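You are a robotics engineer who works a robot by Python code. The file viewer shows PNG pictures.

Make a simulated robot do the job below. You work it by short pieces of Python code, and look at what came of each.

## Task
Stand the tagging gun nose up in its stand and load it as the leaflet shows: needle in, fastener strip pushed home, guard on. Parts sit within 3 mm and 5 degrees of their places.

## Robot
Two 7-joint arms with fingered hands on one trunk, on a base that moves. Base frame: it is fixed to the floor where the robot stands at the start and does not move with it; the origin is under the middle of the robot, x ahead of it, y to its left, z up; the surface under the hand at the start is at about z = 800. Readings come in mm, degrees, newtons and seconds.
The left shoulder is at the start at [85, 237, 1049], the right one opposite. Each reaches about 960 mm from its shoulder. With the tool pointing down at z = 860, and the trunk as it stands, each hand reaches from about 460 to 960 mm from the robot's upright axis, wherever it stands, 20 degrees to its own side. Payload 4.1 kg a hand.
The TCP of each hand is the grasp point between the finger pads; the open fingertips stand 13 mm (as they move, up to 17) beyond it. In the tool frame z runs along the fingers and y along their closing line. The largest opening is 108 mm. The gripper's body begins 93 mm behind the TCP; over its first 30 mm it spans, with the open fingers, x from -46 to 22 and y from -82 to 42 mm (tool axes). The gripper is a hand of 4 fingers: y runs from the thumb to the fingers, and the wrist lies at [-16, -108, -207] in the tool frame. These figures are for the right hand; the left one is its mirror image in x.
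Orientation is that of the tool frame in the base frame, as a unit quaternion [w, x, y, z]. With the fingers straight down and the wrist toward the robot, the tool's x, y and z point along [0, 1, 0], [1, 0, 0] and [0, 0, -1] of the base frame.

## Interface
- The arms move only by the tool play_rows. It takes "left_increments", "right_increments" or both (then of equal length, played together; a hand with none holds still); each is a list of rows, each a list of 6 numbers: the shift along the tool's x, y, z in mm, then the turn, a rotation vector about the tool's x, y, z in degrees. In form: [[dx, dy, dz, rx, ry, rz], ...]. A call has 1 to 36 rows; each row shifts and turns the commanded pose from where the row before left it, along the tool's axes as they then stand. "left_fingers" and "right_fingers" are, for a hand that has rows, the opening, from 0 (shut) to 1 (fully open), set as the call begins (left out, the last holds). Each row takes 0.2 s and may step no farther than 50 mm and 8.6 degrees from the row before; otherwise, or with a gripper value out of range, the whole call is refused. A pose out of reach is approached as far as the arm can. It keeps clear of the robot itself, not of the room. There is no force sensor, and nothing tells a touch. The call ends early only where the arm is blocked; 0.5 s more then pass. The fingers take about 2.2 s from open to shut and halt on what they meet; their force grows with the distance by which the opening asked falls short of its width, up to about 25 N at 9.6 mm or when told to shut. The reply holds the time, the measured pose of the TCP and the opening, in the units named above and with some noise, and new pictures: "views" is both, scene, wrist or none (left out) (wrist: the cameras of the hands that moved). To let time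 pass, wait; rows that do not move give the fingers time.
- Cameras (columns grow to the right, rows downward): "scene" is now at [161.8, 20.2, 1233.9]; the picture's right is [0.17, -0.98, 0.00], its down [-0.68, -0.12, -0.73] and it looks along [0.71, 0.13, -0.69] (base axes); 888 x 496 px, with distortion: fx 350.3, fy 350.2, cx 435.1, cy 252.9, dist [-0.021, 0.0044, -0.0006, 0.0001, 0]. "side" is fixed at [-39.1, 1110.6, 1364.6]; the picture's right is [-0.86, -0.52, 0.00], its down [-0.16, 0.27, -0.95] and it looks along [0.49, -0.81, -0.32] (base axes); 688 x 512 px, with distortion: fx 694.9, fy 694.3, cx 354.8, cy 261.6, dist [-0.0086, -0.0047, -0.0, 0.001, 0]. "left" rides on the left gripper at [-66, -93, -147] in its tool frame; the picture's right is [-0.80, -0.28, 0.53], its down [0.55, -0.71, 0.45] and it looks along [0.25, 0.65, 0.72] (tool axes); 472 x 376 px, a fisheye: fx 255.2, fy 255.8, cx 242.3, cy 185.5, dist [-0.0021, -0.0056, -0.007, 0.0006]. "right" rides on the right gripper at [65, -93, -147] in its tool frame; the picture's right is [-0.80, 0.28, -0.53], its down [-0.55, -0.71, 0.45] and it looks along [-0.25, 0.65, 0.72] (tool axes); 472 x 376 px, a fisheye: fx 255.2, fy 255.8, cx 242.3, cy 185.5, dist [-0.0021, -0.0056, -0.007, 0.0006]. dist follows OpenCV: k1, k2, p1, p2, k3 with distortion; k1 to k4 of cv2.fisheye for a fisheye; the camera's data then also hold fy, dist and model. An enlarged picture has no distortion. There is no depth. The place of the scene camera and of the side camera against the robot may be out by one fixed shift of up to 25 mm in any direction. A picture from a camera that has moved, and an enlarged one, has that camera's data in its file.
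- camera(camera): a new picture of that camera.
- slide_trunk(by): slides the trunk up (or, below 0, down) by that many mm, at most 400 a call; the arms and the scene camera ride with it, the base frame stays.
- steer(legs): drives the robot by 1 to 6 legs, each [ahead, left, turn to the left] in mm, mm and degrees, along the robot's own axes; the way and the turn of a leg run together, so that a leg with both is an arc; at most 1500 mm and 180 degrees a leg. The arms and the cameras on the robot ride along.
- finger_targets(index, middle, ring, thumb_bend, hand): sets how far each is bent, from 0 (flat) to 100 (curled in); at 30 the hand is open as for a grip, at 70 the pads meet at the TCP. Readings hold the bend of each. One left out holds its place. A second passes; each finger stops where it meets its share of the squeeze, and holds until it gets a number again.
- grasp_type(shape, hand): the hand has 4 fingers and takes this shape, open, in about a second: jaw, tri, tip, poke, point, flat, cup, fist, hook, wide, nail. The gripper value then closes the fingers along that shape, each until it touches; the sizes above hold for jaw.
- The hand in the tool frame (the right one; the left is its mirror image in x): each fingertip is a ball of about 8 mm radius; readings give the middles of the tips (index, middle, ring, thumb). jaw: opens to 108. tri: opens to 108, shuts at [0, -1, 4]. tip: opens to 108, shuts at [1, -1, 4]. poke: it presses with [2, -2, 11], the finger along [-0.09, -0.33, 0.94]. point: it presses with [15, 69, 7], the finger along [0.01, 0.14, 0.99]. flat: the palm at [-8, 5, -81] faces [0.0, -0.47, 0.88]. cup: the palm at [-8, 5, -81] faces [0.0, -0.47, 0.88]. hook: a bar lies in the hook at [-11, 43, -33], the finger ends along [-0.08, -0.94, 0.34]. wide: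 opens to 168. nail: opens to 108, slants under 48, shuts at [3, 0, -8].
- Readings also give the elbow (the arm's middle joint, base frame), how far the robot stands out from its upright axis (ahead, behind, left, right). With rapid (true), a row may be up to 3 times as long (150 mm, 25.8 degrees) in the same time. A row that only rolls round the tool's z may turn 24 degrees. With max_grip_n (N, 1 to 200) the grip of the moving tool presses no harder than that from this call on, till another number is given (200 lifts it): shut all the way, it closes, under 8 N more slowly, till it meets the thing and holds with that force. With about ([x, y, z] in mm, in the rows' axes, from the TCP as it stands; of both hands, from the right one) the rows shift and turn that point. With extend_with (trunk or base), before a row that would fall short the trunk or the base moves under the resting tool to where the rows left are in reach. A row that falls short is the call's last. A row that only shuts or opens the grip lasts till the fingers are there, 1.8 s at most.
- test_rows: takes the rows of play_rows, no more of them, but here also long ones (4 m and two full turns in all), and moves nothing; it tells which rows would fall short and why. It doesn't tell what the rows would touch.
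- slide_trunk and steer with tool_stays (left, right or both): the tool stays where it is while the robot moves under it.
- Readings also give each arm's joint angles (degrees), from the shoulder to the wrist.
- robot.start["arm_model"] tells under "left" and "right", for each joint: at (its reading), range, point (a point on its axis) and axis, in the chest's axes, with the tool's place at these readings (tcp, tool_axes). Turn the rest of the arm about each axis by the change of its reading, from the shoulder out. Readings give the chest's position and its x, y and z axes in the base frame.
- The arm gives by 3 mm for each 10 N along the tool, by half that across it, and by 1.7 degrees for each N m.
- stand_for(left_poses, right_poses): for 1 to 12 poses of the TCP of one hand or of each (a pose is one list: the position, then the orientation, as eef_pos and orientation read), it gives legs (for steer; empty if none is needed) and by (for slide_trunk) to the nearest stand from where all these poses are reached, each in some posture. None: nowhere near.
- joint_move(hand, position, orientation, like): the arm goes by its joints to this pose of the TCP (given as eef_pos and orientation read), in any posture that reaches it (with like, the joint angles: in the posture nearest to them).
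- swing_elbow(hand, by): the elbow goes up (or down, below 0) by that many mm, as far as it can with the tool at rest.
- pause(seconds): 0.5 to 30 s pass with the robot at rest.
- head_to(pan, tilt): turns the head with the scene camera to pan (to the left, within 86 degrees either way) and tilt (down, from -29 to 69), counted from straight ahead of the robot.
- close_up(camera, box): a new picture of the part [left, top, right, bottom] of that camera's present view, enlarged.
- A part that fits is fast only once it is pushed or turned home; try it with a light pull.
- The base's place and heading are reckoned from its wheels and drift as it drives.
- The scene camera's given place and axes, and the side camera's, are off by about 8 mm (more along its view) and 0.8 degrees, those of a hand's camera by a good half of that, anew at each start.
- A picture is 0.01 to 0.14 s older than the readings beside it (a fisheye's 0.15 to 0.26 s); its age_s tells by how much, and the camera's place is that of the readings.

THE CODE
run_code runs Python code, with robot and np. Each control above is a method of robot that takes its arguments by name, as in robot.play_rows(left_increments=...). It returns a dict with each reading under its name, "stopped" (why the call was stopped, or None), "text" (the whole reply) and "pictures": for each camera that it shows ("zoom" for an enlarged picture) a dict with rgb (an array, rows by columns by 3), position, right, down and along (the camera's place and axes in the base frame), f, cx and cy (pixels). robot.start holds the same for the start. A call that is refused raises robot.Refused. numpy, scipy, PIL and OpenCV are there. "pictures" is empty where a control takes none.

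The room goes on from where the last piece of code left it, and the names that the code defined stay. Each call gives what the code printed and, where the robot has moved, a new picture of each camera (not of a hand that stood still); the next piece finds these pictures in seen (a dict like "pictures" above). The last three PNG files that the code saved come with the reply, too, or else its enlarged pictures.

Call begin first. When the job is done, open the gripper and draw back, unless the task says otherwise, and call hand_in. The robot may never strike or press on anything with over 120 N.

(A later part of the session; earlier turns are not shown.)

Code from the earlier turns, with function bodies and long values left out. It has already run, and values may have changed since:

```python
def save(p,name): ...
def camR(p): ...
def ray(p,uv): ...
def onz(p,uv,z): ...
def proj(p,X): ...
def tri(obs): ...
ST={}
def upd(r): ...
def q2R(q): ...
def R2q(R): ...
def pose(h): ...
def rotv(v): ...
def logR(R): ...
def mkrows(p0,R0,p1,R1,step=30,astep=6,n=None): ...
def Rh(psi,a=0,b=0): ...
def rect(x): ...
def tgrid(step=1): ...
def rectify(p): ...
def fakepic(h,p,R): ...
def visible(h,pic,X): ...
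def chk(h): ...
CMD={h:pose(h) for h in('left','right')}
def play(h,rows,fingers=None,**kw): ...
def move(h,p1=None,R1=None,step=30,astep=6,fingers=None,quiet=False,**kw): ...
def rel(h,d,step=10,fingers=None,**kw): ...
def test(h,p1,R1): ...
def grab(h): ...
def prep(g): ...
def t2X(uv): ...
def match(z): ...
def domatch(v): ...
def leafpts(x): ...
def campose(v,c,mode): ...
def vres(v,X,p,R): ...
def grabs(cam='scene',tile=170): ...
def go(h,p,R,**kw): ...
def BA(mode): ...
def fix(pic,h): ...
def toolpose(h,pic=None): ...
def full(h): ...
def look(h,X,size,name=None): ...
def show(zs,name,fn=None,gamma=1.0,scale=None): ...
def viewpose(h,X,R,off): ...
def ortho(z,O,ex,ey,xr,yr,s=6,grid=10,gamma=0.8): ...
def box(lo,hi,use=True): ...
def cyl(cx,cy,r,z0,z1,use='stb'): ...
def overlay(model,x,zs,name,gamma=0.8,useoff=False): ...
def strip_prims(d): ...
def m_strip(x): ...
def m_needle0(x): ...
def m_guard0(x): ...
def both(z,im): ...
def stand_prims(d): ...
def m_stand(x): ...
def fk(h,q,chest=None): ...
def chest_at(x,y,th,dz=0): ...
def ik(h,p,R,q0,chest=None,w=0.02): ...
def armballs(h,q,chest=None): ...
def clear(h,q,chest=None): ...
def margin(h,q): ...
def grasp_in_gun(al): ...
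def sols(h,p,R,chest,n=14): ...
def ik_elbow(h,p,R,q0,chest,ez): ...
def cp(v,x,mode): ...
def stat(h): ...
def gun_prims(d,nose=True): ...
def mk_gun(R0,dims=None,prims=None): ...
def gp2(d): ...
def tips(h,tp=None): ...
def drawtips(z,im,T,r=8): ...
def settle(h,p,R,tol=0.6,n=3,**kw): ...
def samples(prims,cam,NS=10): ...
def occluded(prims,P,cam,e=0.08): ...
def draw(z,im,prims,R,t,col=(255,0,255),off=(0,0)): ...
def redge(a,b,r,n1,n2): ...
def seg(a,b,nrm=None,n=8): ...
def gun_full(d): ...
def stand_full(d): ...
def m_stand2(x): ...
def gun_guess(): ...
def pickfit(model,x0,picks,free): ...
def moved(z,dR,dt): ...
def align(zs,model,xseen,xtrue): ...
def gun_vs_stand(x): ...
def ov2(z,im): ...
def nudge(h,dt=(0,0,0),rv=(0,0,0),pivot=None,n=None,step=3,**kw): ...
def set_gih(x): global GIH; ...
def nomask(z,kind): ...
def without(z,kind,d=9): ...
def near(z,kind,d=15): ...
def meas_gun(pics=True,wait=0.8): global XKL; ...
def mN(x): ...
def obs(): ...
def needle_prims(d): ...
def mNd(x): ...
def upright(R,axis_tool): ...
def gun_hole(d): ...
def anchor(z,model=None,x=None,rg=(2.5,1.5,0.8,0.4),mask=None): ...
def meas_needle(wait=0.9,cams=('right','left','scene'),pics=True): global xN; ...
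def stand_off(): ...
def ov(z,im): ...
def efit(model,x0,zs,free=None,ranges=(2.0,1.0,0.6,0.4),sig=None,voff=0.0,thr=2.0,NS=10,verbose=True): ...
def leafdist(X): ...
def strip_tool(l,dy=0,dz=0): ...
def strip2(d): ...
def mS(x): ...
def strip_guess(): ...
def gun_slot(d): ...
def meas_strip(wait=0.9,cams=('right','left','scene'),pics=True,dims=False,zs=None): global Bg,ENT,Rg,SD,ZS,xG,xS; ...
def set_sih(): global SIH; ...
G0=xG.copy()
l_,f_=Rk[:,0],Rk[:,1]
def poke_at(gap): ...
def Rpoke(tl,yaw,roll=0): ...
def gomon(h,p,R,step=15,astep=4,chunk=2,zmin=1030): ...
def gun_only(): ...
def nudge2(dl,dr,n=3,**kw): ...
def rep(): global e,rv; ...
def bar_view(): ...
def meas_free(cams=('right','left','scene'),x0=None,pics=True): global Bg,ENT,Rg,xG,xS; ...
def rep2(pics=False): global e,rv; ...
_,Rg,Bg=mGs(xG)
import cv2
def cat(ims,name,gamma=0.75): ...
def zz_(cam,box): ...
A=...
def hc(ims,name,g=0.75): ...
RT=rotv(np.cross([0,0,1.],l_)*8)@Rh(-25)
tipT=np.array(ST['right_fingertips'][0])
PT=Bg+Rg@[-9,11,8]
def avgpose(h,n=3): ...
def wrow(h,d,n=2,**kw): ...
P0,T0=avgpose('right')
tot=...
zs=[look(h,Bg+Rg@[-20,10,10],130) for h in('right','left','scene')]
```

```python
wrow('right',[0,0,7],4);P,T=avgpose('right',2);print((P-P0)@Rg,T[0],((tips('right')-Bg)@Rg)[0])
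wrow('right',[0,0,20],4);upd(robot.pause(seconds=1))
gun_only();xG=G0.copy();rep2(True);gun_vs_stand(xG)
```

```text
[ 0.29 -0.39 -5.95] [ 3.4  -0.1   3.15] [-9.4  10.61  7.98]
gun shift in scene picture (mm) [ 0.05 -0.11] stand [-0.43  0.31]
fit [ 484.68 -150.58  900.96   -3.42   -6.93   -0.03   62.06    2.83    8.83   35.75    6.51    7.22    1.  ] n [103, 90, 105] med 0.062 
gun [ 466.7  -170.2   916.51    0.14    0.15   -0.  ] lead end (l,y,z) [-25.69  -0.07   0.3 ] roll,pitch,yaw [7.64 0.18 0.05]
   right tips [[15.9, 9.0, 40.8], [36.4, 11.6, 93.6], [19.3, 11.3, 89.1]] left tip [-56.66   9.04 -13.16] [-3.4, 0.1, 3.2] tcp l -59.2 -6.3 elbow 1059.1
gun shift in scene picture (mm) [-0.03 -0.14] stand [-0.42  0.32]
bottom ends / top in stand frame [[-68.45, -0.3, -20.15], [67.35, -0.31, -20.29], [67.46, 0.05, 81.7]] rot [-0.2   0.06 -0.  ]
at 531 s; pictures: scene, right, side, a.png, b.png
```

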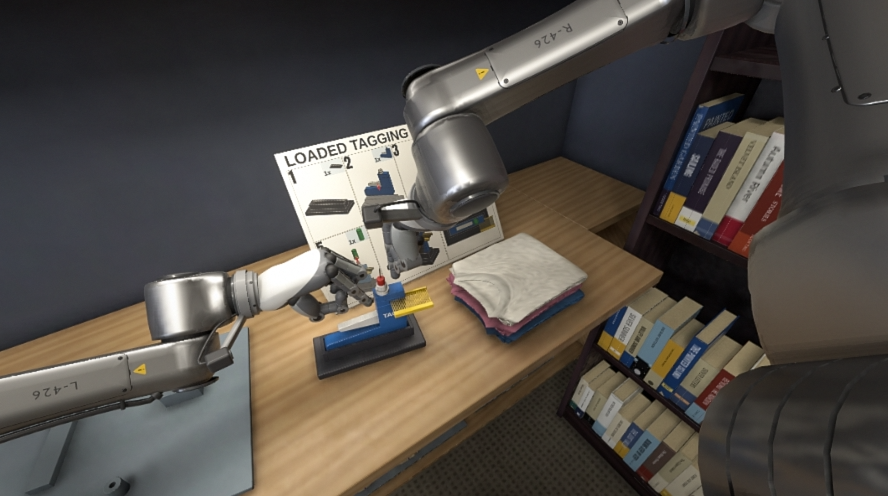

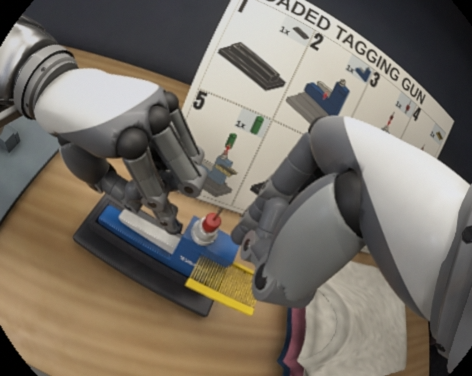

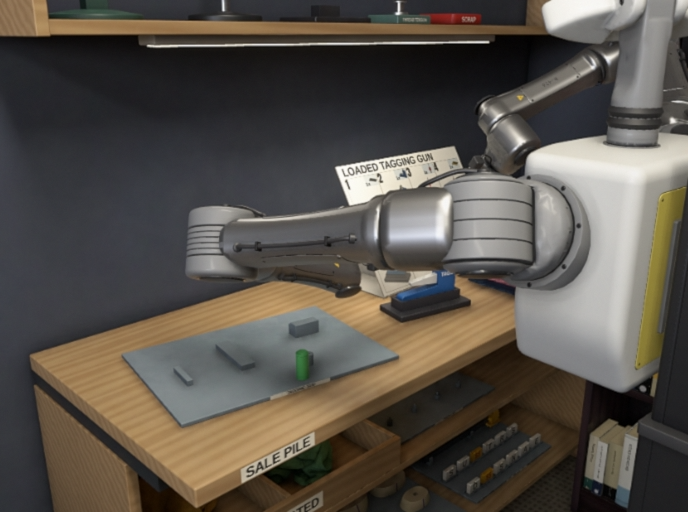

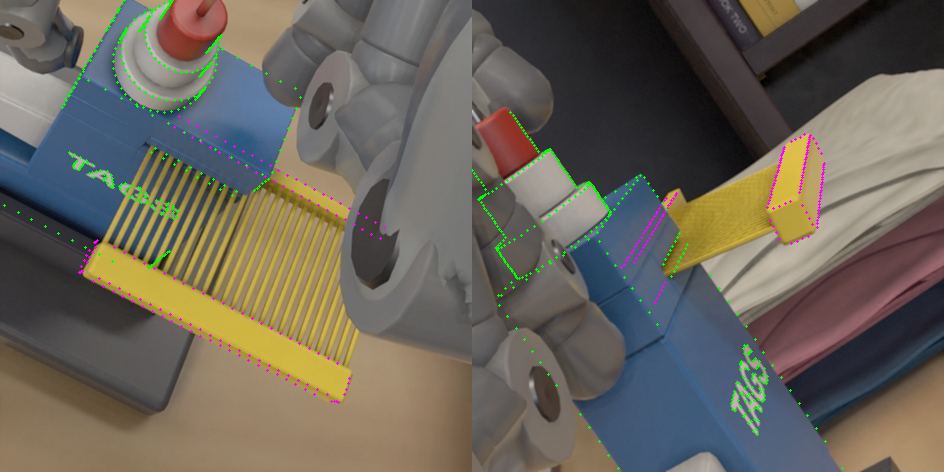

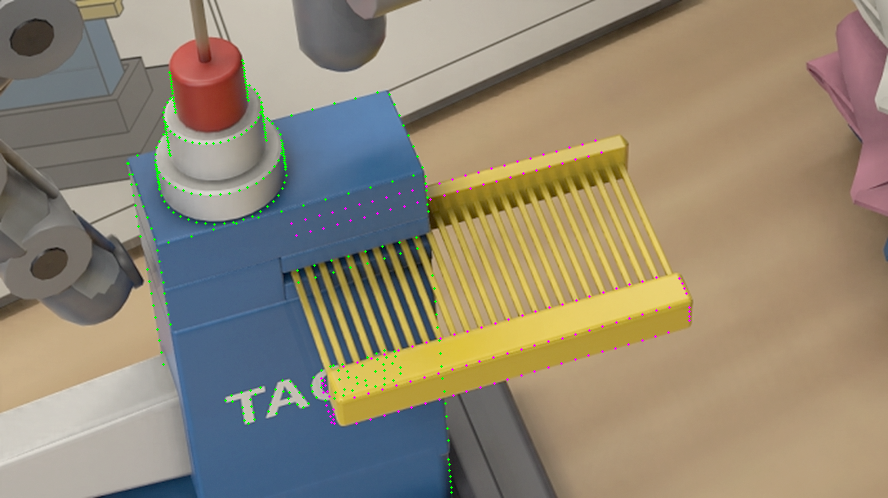

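```python
PL=Bg+Rg@[-5.75,7.05,-15.85+3.7];RL=Rh(-117.4)
print(test('left',PL+[0,0,80],RL)[:300])
for p,R in(([350,-260,990],Rh(10,-25)),([370,-250,930],Rh(20,-45)),([400,-230,905],Rh(25,-45)),(Bg+Rg@[25,-36,-26],Rh(25,-45)),(Bg+Rg@[25,-36,-26],Rh(35,-45)),(Bg+Rg@[25,-36,-26],Rh(15,-35))):
    print(np.round(p),test('right',np.array(p,float),R)[:250])
stat('right');stat('left')
```

```text
every row is in reach
left fingertips at the last pose, as now bent (base frame): [[473.0, -167.0, 982.0], [486.0, -169.0, 1036.0], [503.0, -173.0, 1044.0], [472.0, -162.0, 1029.0]]
[ 350 -260  990] every row is in reach
right fingertips at the last pose, as now bent (base frame): [[350.0, -258.0, 992.0], [325.0, -275.0, 1040.0], [321.0, -293.0, 1045.0], [326.0, -259.0, 1035.0]]
[ 370 -250  930] every row is in reach
right fingertips at the last pose, as now bent (base frame): [[371.0, -247.0, 933.0], [335.0, -274.0, 968.0], [333.0, -293.0, 971.0], [334.0, -257.0, 965.0]]
[ 400 -230  905] every row is in reach
right fingertips at the last pose, as now bent (base frame): [[400.0, -227.0, 908.0], [367.0, -257.0, 943.0], [367.0, -276.0, 946.0], [365.0, -240.0, 940.0]]
[ 423. -176.  891.] every row is in reach
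right fingertips at the last pose, as now bent (base frame): [[423.0, -173.0, 893.0], [390.0, -203.0, 929.0], [390.0, -222.0, 932.0], [388.0, -186.0, 925.0]]
[ 423. -176.  891.] every row is in reach
right fingertips at the last pose, as now bent (base frame): [[422.0, -173.0, 893.0], [395.0, -208.0, 929.0], [398.0, -226.0, 931.0], [390.0, -192.0, 925.0]]
[ 423. -176.  891.] every row is in reach
right fingertips at the last pose, as now bent (base frame): [[423.0, -174.0, 893.0], [392.0, -195.0, 935.0], [389.0, -214.0, 939.0], [392.0, -179.0, 931.0]]
right [ 115.   76. -113.  129. -116.   53.  -84.] elbow [171.0, -377.9, 1320.1] {'table': 271, 'shelf': 163, 'wall': 371, 'book': 146}
left [ 72.  38. -92.  99.  22.  22.  48.] elbow [583.4, 403.5, 1059.1] {'table': 59, 'shelf': 234, 'wall': 248, 'book': 716}
at 531 s; pictures: scene, side
```

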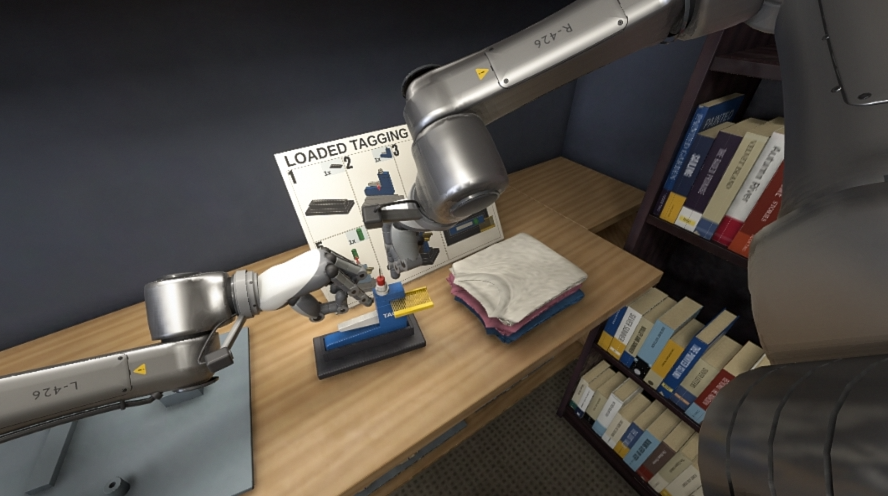

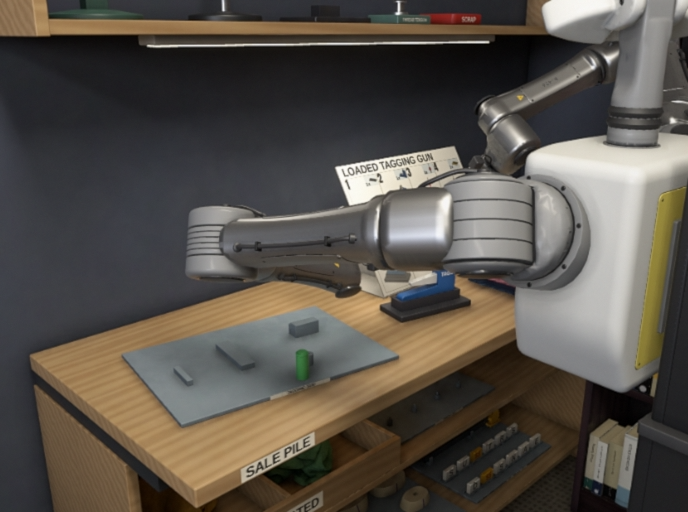

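```python
def gosafe(h,p,R,step=15,astep=4,chunk=2,lim=dict(table=45,shelf=50,wall=80,book=70)):
    CMD[h]=pose(h);t=test(h,p,R)
    if not t.startswith('every'): print('NOT IN REACH',t[:300]);return False
    rows=mkrows(*CMD[h],np.array(p,float),R,step,astep)
    for i in range(0,len(rows),chunk):
        r=play(h,rows[i:i+chunk])
        if r['stopped']: return False
        c=clear(h,np.array(ST[h+'_joint angles']))
        if any(c[k]<v for k,v in lim.items()): print('halt',c,pose(h)[0]);stat(h);return False
    print('err',pose(h)[0]-p);stat(h);return True
p,R=pose('right')
ok=gosafe('right',p+l_*30+[0,0,25],R) and gosafe('right',[410,-225,970],Rh(0,-20)) and gosafe('right',[385,-220,935],Rh(22,-40))
print(ok)
```

```text
err [ 0.21 -1.57  0.3 ]
right [ 119.   83. -116.  128. -111.   51.  -93.] elbow [124.4, -389.1, 1326.3] {'table': 296, 'shelf': 157, 'wall': 379, 'book': 123}
halt {'table': 245, 'shelf': 263, 'wall': 482, 'book': 66} [ 411.1 -225.5  968.5]
right [ 115.  106. -118.  142. -136.   34. -111.] elbow [-15.2, -412.2, 1266.9] {'table': 245, 'shelf': 263, 'wall': 482, 'book': 66}
False
at 535 s; pictures: scene, right, side
```

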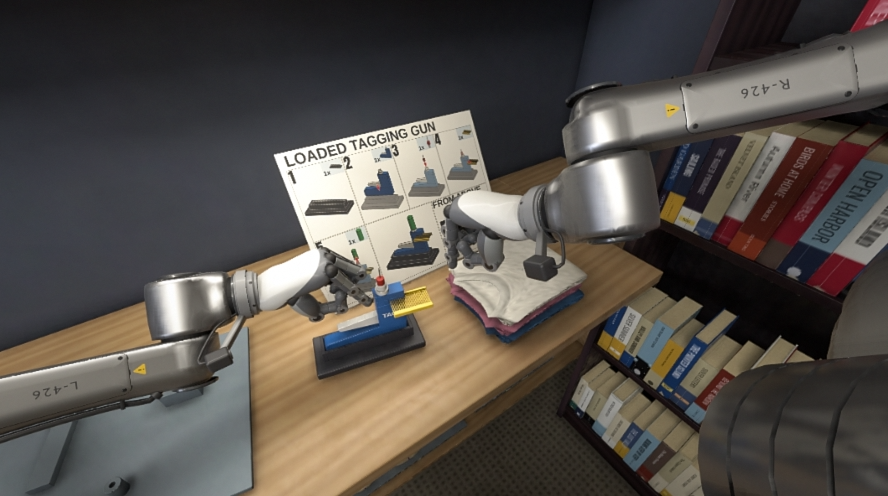

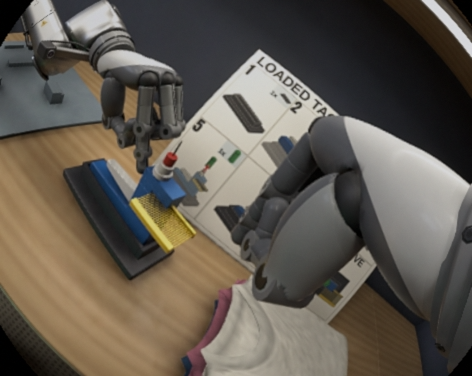

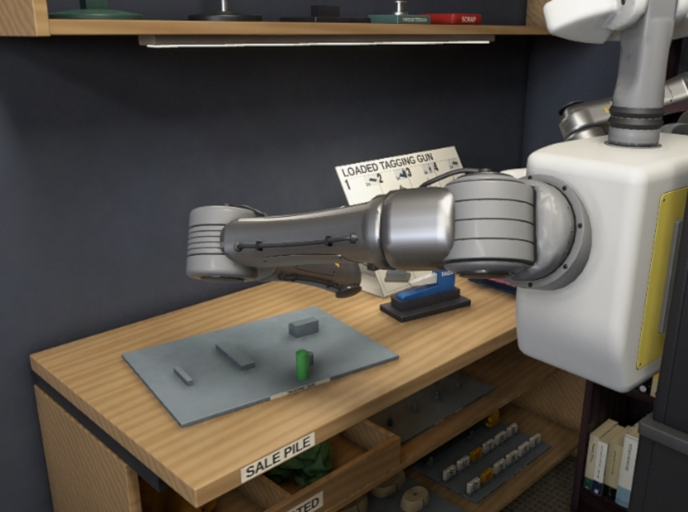

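```python
for i in range(3):
    r=upd(robot.swing_elbow(hand='right',by=35));stat('right')
print(r['text'][:400])
```

```text
right [ 141.  102. -146.  142. -143.   33. -103.] elbow [-2.3, -404.3, 1294.3] {'table': 245, 'shelf': 262, 'wall': 482, 'book': 78}
right [ 141.  102. -146.  142. -143.   33. -103.] elbow [-2.2, -402.6, 1299.9] {'table': 245, 'shelf': 262, 'wall': 483, 'book': 78}
right [ 141.  102. -146.  142. -143.   33. -103.] elbow [-2.2, -402.6, 1299.9] {'table': 245, 'shelf': 262, 'wall': 483, 'book': 77}
t: 537.3
left_eef_pos: [504.6, -123.2, 904.7]
left_orientation: [0.373, 0.902, -0.2, -0.084]
left_grip_width: 0.0
left_shape: poke
left_bend: [71.0, 93.0, 95.0, 100.0]
left_fingertips: [[-3.4, 0.1, 3.2], [10.4, -3.4, -50.7], [26.6, -7.4, -59.3], [-6.4, -4.3, -43.5]]
left_joint angles: [72.5, 37.5, -91.9, 99.1, 22.4, 22.2, 48.5]
left_elbow: [585.2, 404.5, 1056.6]
right_eef_pos: [411.4, -222.3, 970.
at 537 s; pictures: scene, side
```

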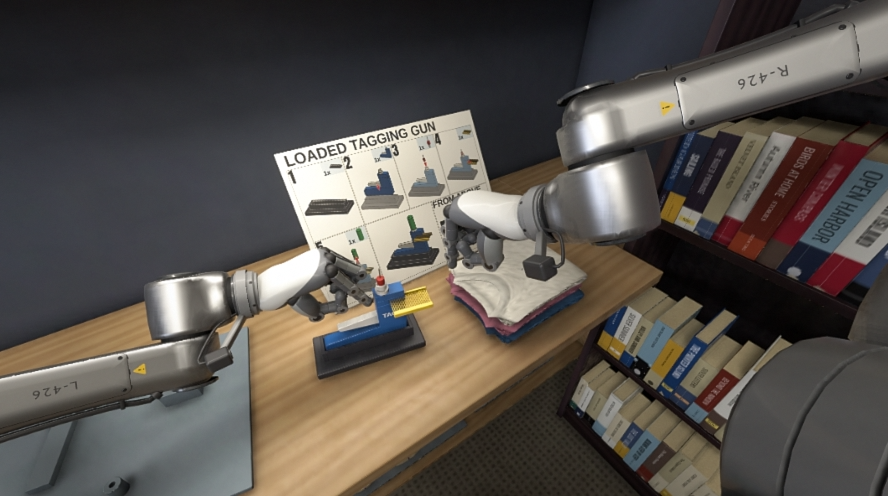

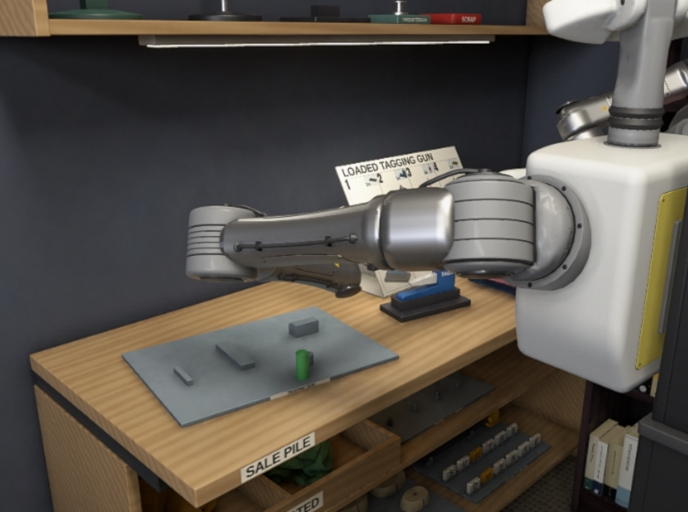

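```python
ok=gosafe('right',[440,-235,990],Rh(-40,-5),lim=dict(table=45,shelf=50,wall=80,book=65)) and gosafe('right',[425,-295,985],Rh(-55))
print(ok)
p,R=pose('left')
if ok: ok=gomon('left',p-l_*25+[0,0,20],R) and gomon('left',p-l_*45+[0,0,90],Rh(-117,-25))
print(ok)
```

```text
err [-0.7 -2.5  0.3]
right [ 127.   81. -121.  132. -114.   68.  -79.] elbow [123.3, -376.6, 1351.1] {'table': 297, 'shelf': 166, 'wall': 399, 'book': 139}
err [-0.3 -0.8  0. ]
right [ 125.   86. -122.  125. -108.   72.  -80.] elbow [102.4, -386.0, 1338.0] {'table': 301, 'shelf': 142, 'wall': 372, 'book': 119}
True
lowest elbow 1070.1 err [1.19 1.31 0.1 ]
left [ 74.  42. -92. 101.  22.  24.  50.] elbow [585.2, 422.8, 1080.3] {'table': 78, 'shelf': 218, 'wall': 241, 'book': 741}
lowest elbow 1141.7 err [-0.92  0.25 -1.6 ]
left [ 103.   45. -111.  104.   20.   25.   70.] elbow [575.4, 392.0, 1257.3] {'table': 213, 'shelf': 98, 'wall': 240, 'book': 734}
True
at 548 s; pictures: scene, right, left, side
```

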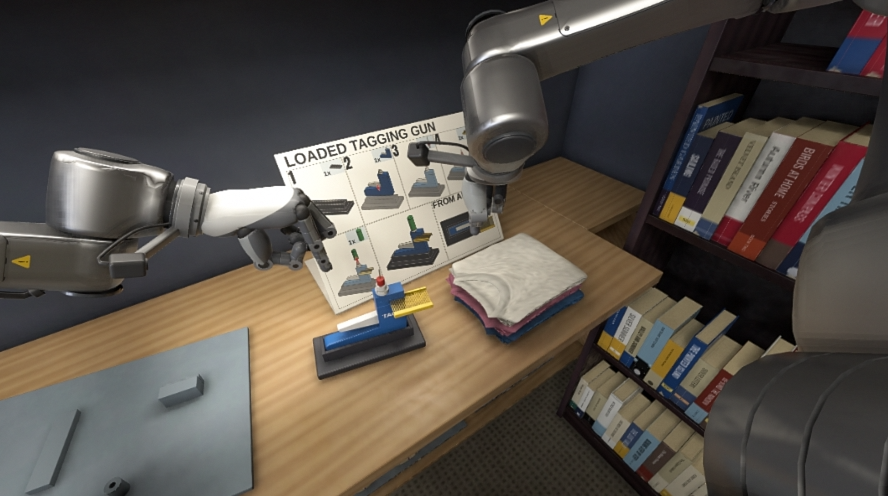

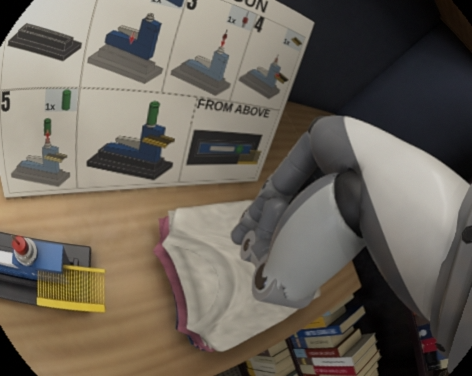

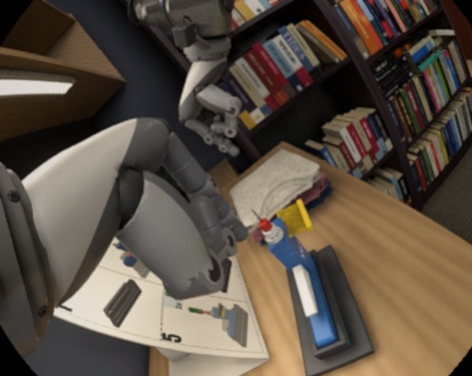

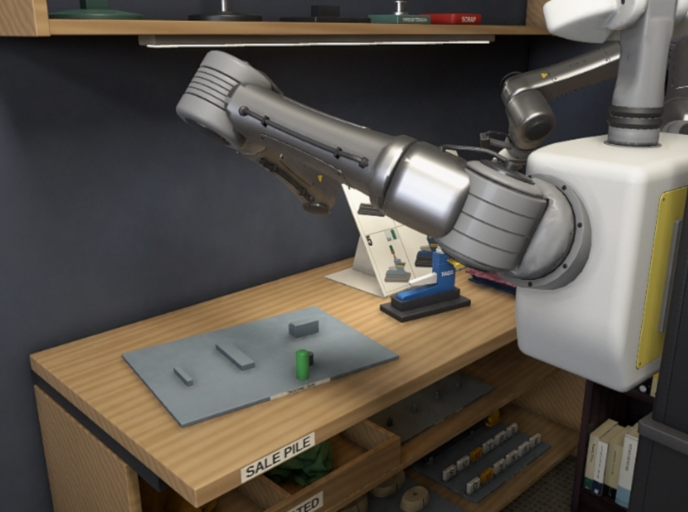

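```python
zp=robot.close_up(camera='right',box=[183,112,270,185])['pictures']['zoom']
im=zp['rgb'];print(im.shape)
save(cv2.resize((255*(im/255.)**0.6).astype(np.uint8),None,fx=2.5,fy=2.5,interpolation=cv2.INTER_CUBIC),'a.png')
zq=robot.close_up(camera='right',box=[225,128,268,168])['pictures']['zoom']
save(cv2.resize((255*(zq['rgb']/255.)**0.6).astype(np.uint8),None,fx=2,fy=2,interpolation=cv2.INTER_CUBIC),'b.png')
```

```text
(472, 472, 3)
at 548 s; pictures: a.png, b.png
```

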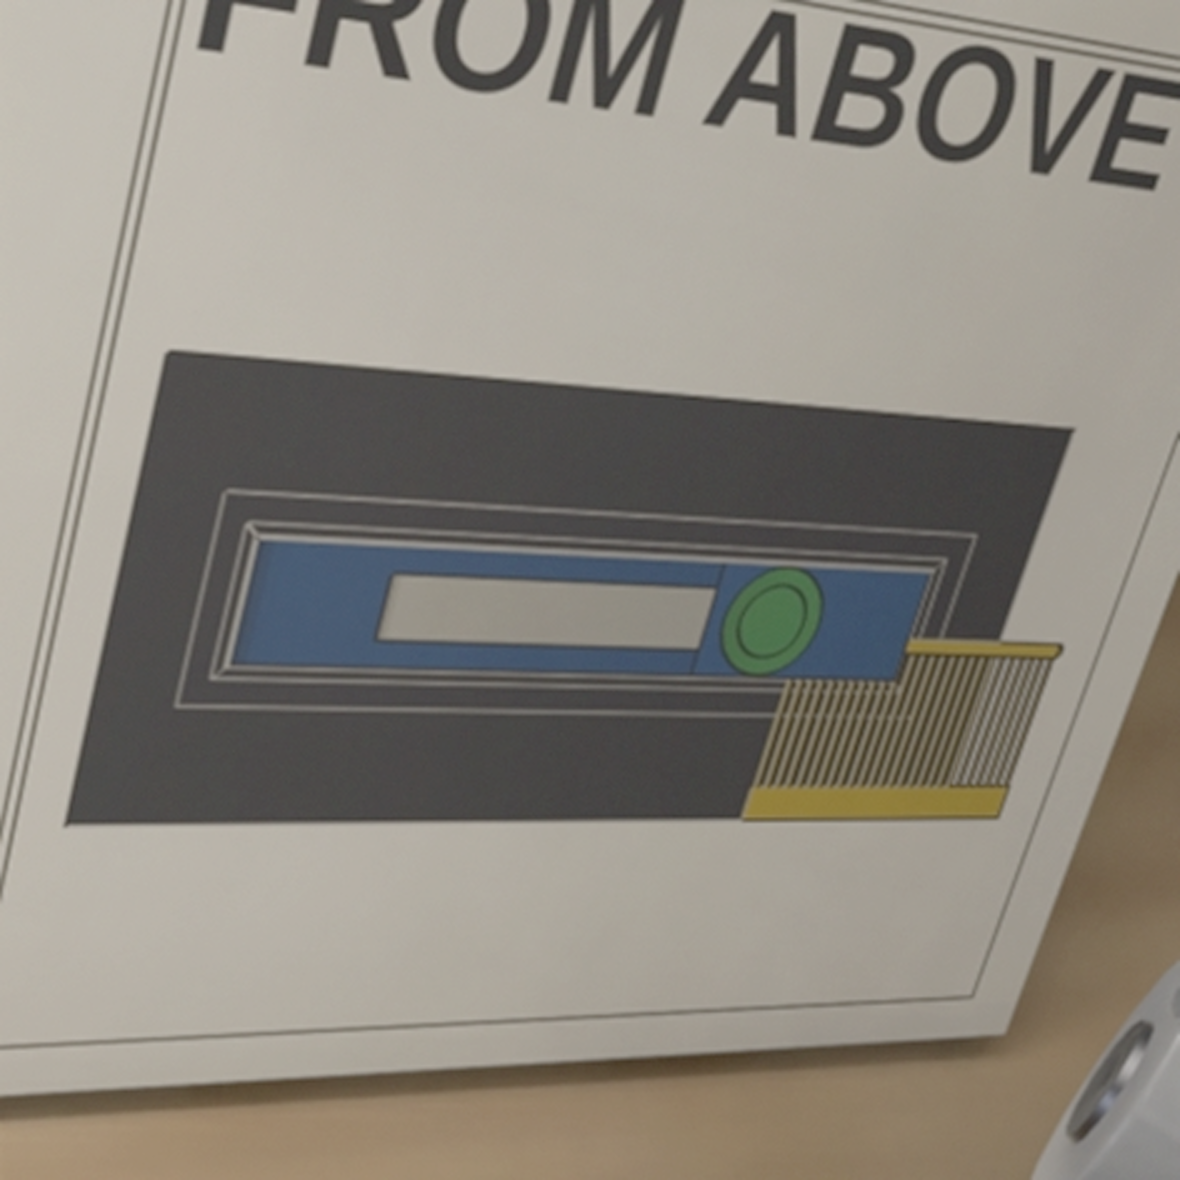

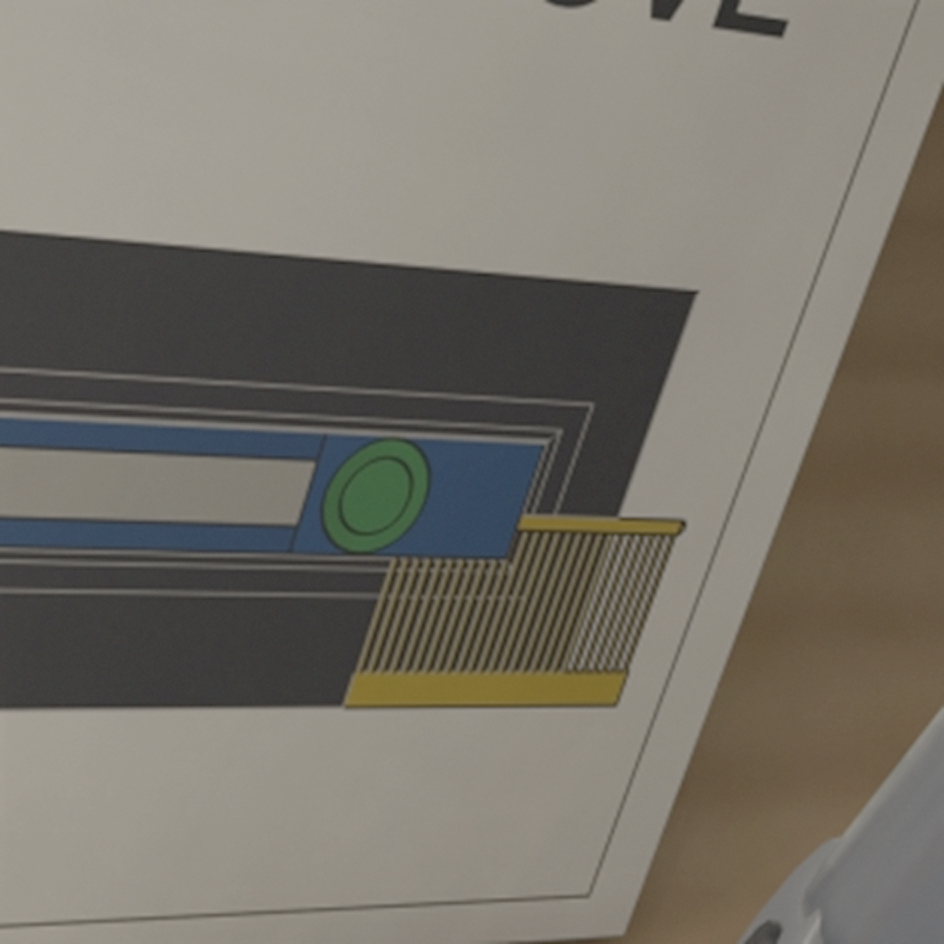

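```python
im=cv2.resize((255*(zp['rgb']/255.)**0.6).astype(np.uint8),None,fx=2.5,fy=2.5,interpolation=cv2.INTER_CUBIC)
src=np.float32([[168,351],[1074,430],[938,816.5],[66,825]]);s=10
dst=np.float32([[-89.9,39.9],[89.9,39.9],[89.9,-39.9],[-89.9,-39.9]])
to=lambda P:np.float32(np.c_[(P[:,0]-10)*s*1.2,(45-P[:,1])*s*1.2])
Hm=cv2.getPerspectiveTransform(src,to(dst));w=cv2.warpPerspective(im,Hm,(1260,1100),flags=cv2.INTER_CUBIC)
for l in range(-55,46,5):
    x=int((l+67.9-10)*12);cv2.line(w,(x,380),(x,1100),(255,255,0) if l%25 else (255,0,0),1) if l in(-25,0,35) else cv2.line(w,(x,380),(x,400),(255,255,0),1);cv2.putText(w,str(l),(x-12,372),0,0.5,(255,255,0),1)
save(w[330:],'a.png')
```

```text
at 548 s; pictures: a.png
```

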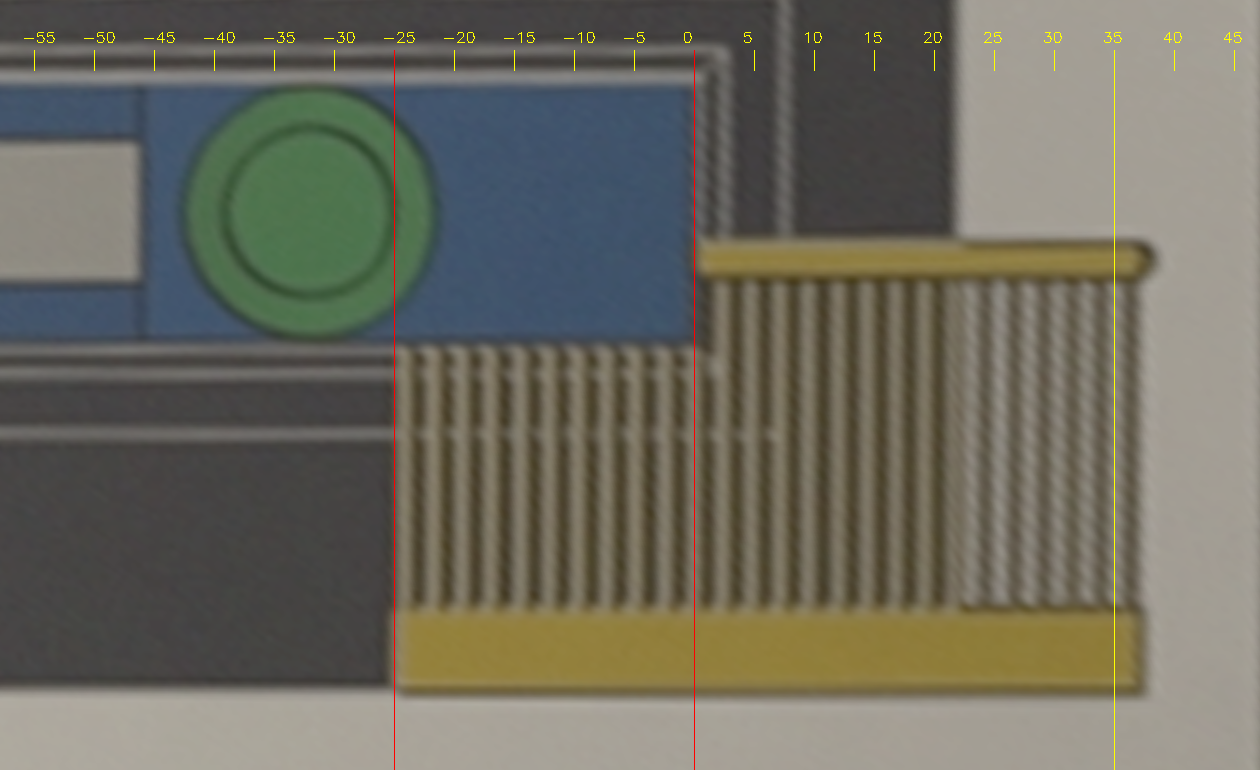

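```python
upd(robot.grasp_type(shape='tip',hand='left'));CMD['left']=pose('left')
play('left',[[0]*6]*5,fingers=0.92)
print(ST['left_grip_width'],ST['left_fingertips'])
PL=Bg+Rg@[-4.3,7.05,-15.85+3.7]
ok=gosafe('left',PL+[0,0,85],Rh(-117.4,-10));print(ok)
print(((tips('left')-Bg)@Rg).round(1))
```

```text
101.5 [[0.2, 57.8, 3.9], [10.4, -3.4, -50.7], [26.6, -7.4, -59.3], [7.4, -56.6, 2.7]]
err [ 0.8  -0.3   0.46]
left [ 120.   25. -121.   94.   22.   24.   84.] elbow [520.1, 250.9, 1333.5] {'table': 261, 'shelf': 96, 'wall': 270, 'book': 593}
True
[[ 53.2   7.5  79.6]
 [-16.3  17.9 123. ]
 [-21.7  34.1 130.9]
 [-59.7  15.3  61.3]]
at 554 s; pictures: scene, left, side
```

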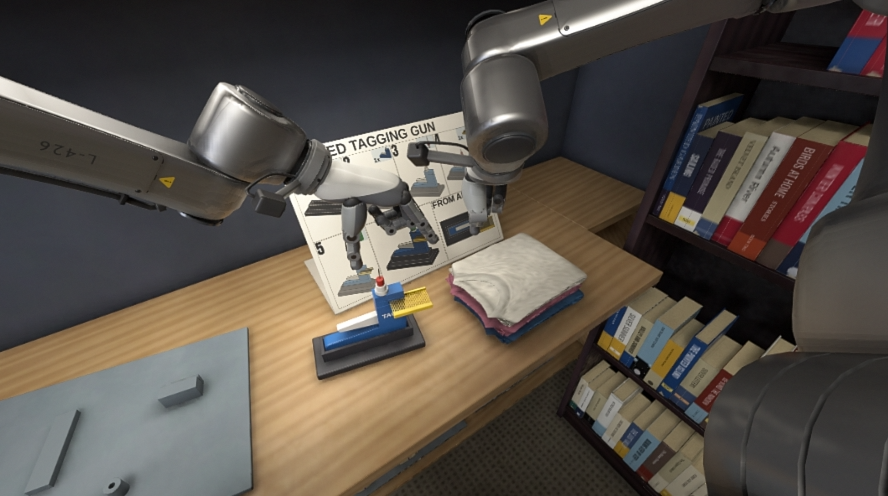

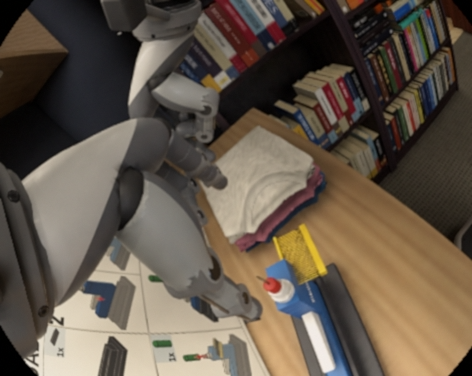

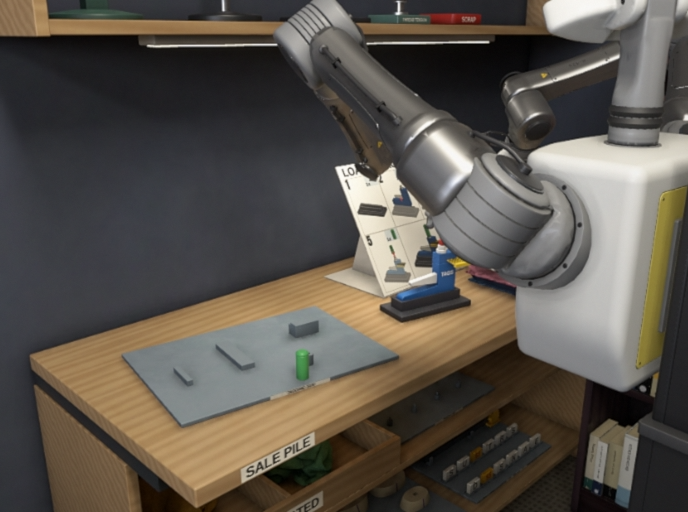

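```python
CMD['left']=pose('left')
play('left',[[0]*6]*5,fingers=0.775);print(ST['left_grip_width'],ST['left_fingertips'])
Tc=np.array(ST['left_fingertips'])[[0,3]]
play('left',[[0]*6]*5,fingers=0.89);print(ST['left_grip_width'],ST['left_fingertips'])
def pinch_pose(Tc,A,B,R0):
    "index at A, thumb at B"
    u=R0@(Tc[0]-Tc[1]);u/=np.linalg.norm(u);v=(A-B)/np.linalg.norm(A-B)
    ax=np.cross(u,v);R=rotv(ax/np.linalg.norm(ax)*np.degrees(np.arcsin(np.linalg.norm(ax))))@R0
    return (A+B)/2-R@Tc.mean(0),R
PL,RL=pinch_pose(Tc,Bg+Rg@[45,7.05,-15.85],Bg+Rg@[-53.5,7.5,-15.85],Rh(-117.4))
print((PL-Bg)@Rg,logR(RL@Rh(-117.4).T))
ok=gosafe('left',PL+[0,0,60],RL,step=8) and gosafe('left',PL+[0,0,28],RL,step=6)
upd(robot.pause(seconds=0.8));print(((tips('left')-Bg)@Rg).round(1))
zs=[look(h,Bg+Rg@[-5,7,25],190) for h in('right','left','scene')]
show(zs[:2],'a.png',gamma=0.7);show(zs[2:],'b.png',gamma=0.7)
```

```text
85.8 [[0.7, 48.9, 4.3], [10.4, -3.4, -50.7], [26.7, -7.7, -60.2], [5.7, -49.8, 2.7]]
97.6 [[0.8, 54.9, 3.8], [10.4, -3.4, -50.7], [26.7, -7.7, -60.2], [7.8, -55.5, 3.1]]
[ -3.71   4.09 -12.35] [-0.77  0.4   2.62]
err [-0.3  -0.44 -0.25]
left [ 126.   19. -128.   94.   23.   23.   90.] elbow [486.6, 215.3, 1351.8] {'table': 264, 'shelf': 109, 'wall': 280, 'book': 566}
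err [-0.9   0.06 -0.75]
left [ 122.   18. -127.   94.   22.   20.   88.] elbow [495.4, 211.5, 1328.0] {'table': 232, 'shelf': 109, 'wall': 282, 'book': 566}
[[ 52.4   6.5  13. ]
 [ -7.2  13.2  66.6]
 [-12.3  29.2  76.1]
 [-58.2   8.6  11.9]]
at 563 s; pictures: scene, left, side, a.png, b.png
```

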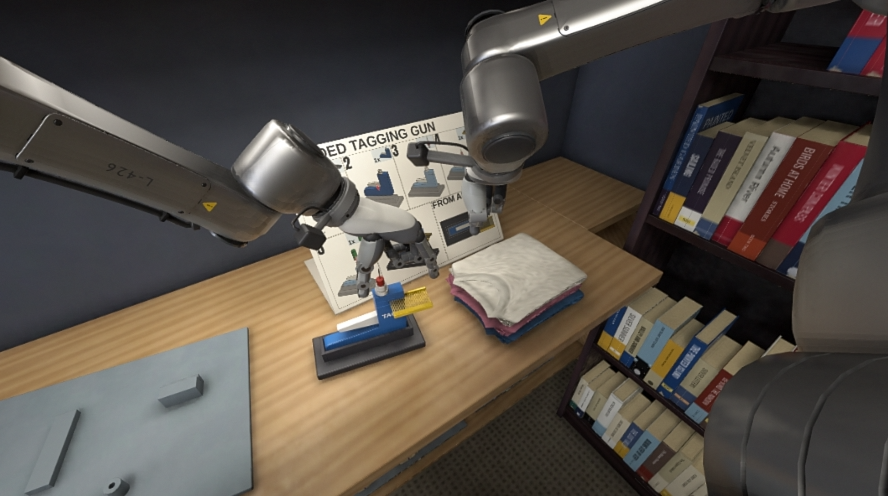

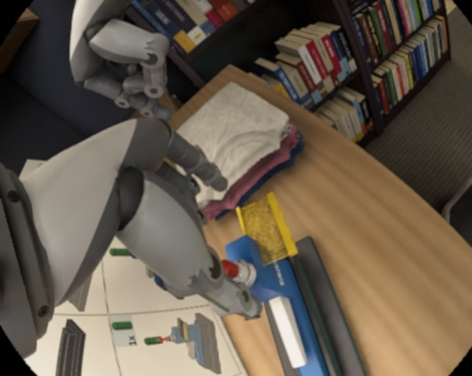

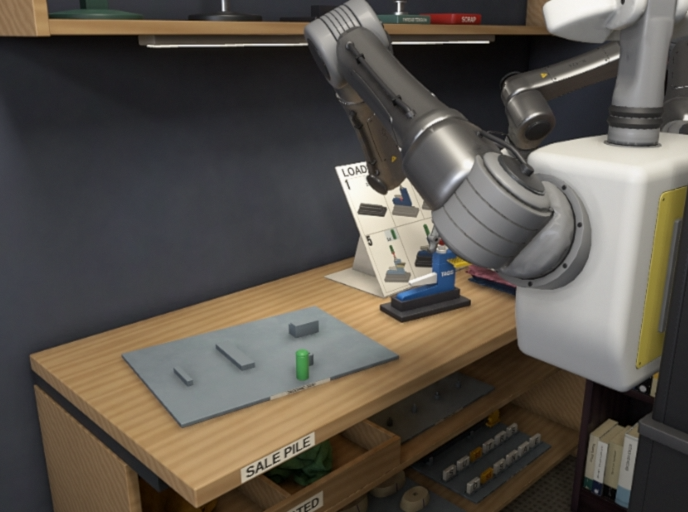

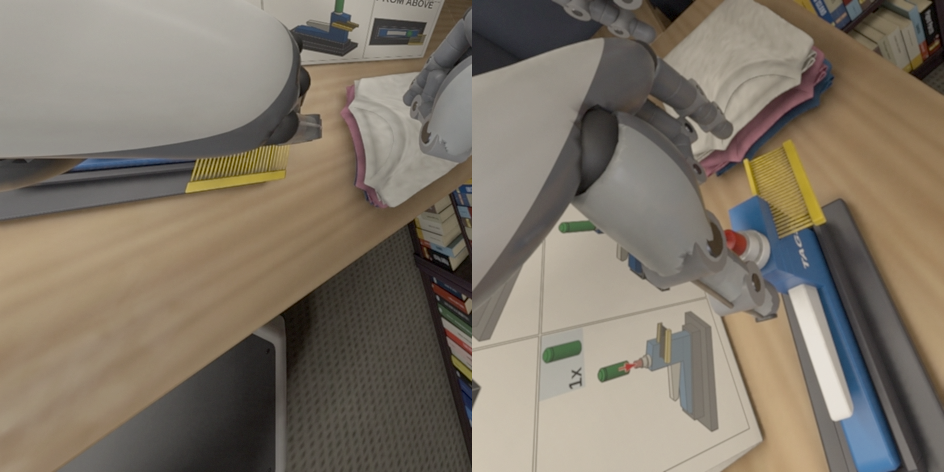

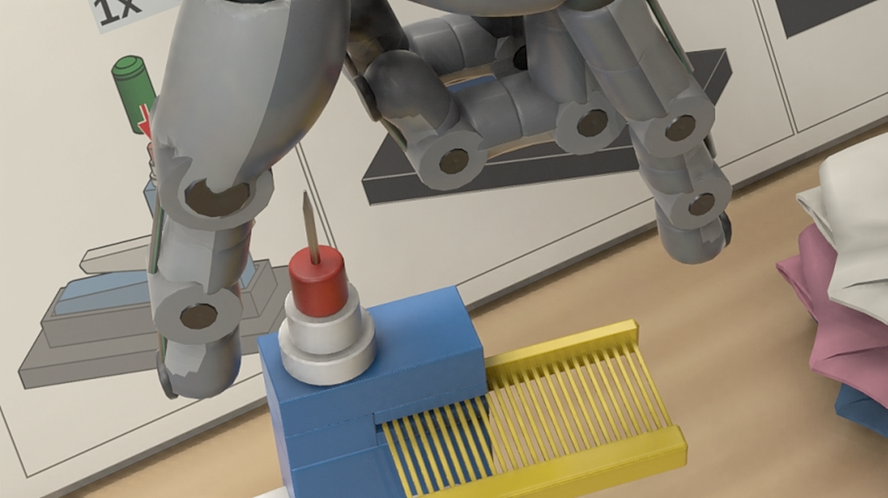

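```python
ims=[]
for dz in (18,9,0):
    go('left',PL+[0,0,dz]-l_*1.5,RL,step=4);upd(robot.pause(seconds=0.7))
    z=look('scene',Bg+Rg@[-5,7,20],170);ims.append(z)
    gun_only()
print(((tips('left')-Bg)@Rg).round(1))
show(ims[:2],'a.png',gamma=0.7);show([ims[2],look('left',Bg+Rg@[-5,7,0],150)],'b.png',gamma=0.7)
```

```text
left at [ 473.  -168.   923.2] err [ 0.31 -0.57  1.05] ang [-0.07  0.04 -0.04] w 97.6 elbow [502.4, 212.2, 1321.0]
gun shift in scene picture (mm) [0.03 0.44] stand [-0.49 -0.26]
left at [ 472.2 -167.   911.7] err [-0.49  0.43 -1.45] ang [ 0.05  0.01 -0.04] w 97.6 elbow [507.0, 210.0, 1314.5]
gun shift in scene picture (mm) [0.12 0.33] stand [-0.59 -0.24]
left at [ 473.2 -168.3  904.7] err [ 0.51 -0.87  0.55] ang [ 0.02 -0.1  -0.04] w 97.6 elbow [509.6, 209.5, 1307.4]
gun shift in scene picture (mm) [0.13 0.35] stand [-0.61 -0.27]
[[ 50.1   8.  -13.6]
 [ -9.4  14.8  40. ]
 [-14.6  30.8  49.5]
 [-60.5  10.  -14.6]]
at 567 s; pictures: scene, left, side, a.png, b.png
```

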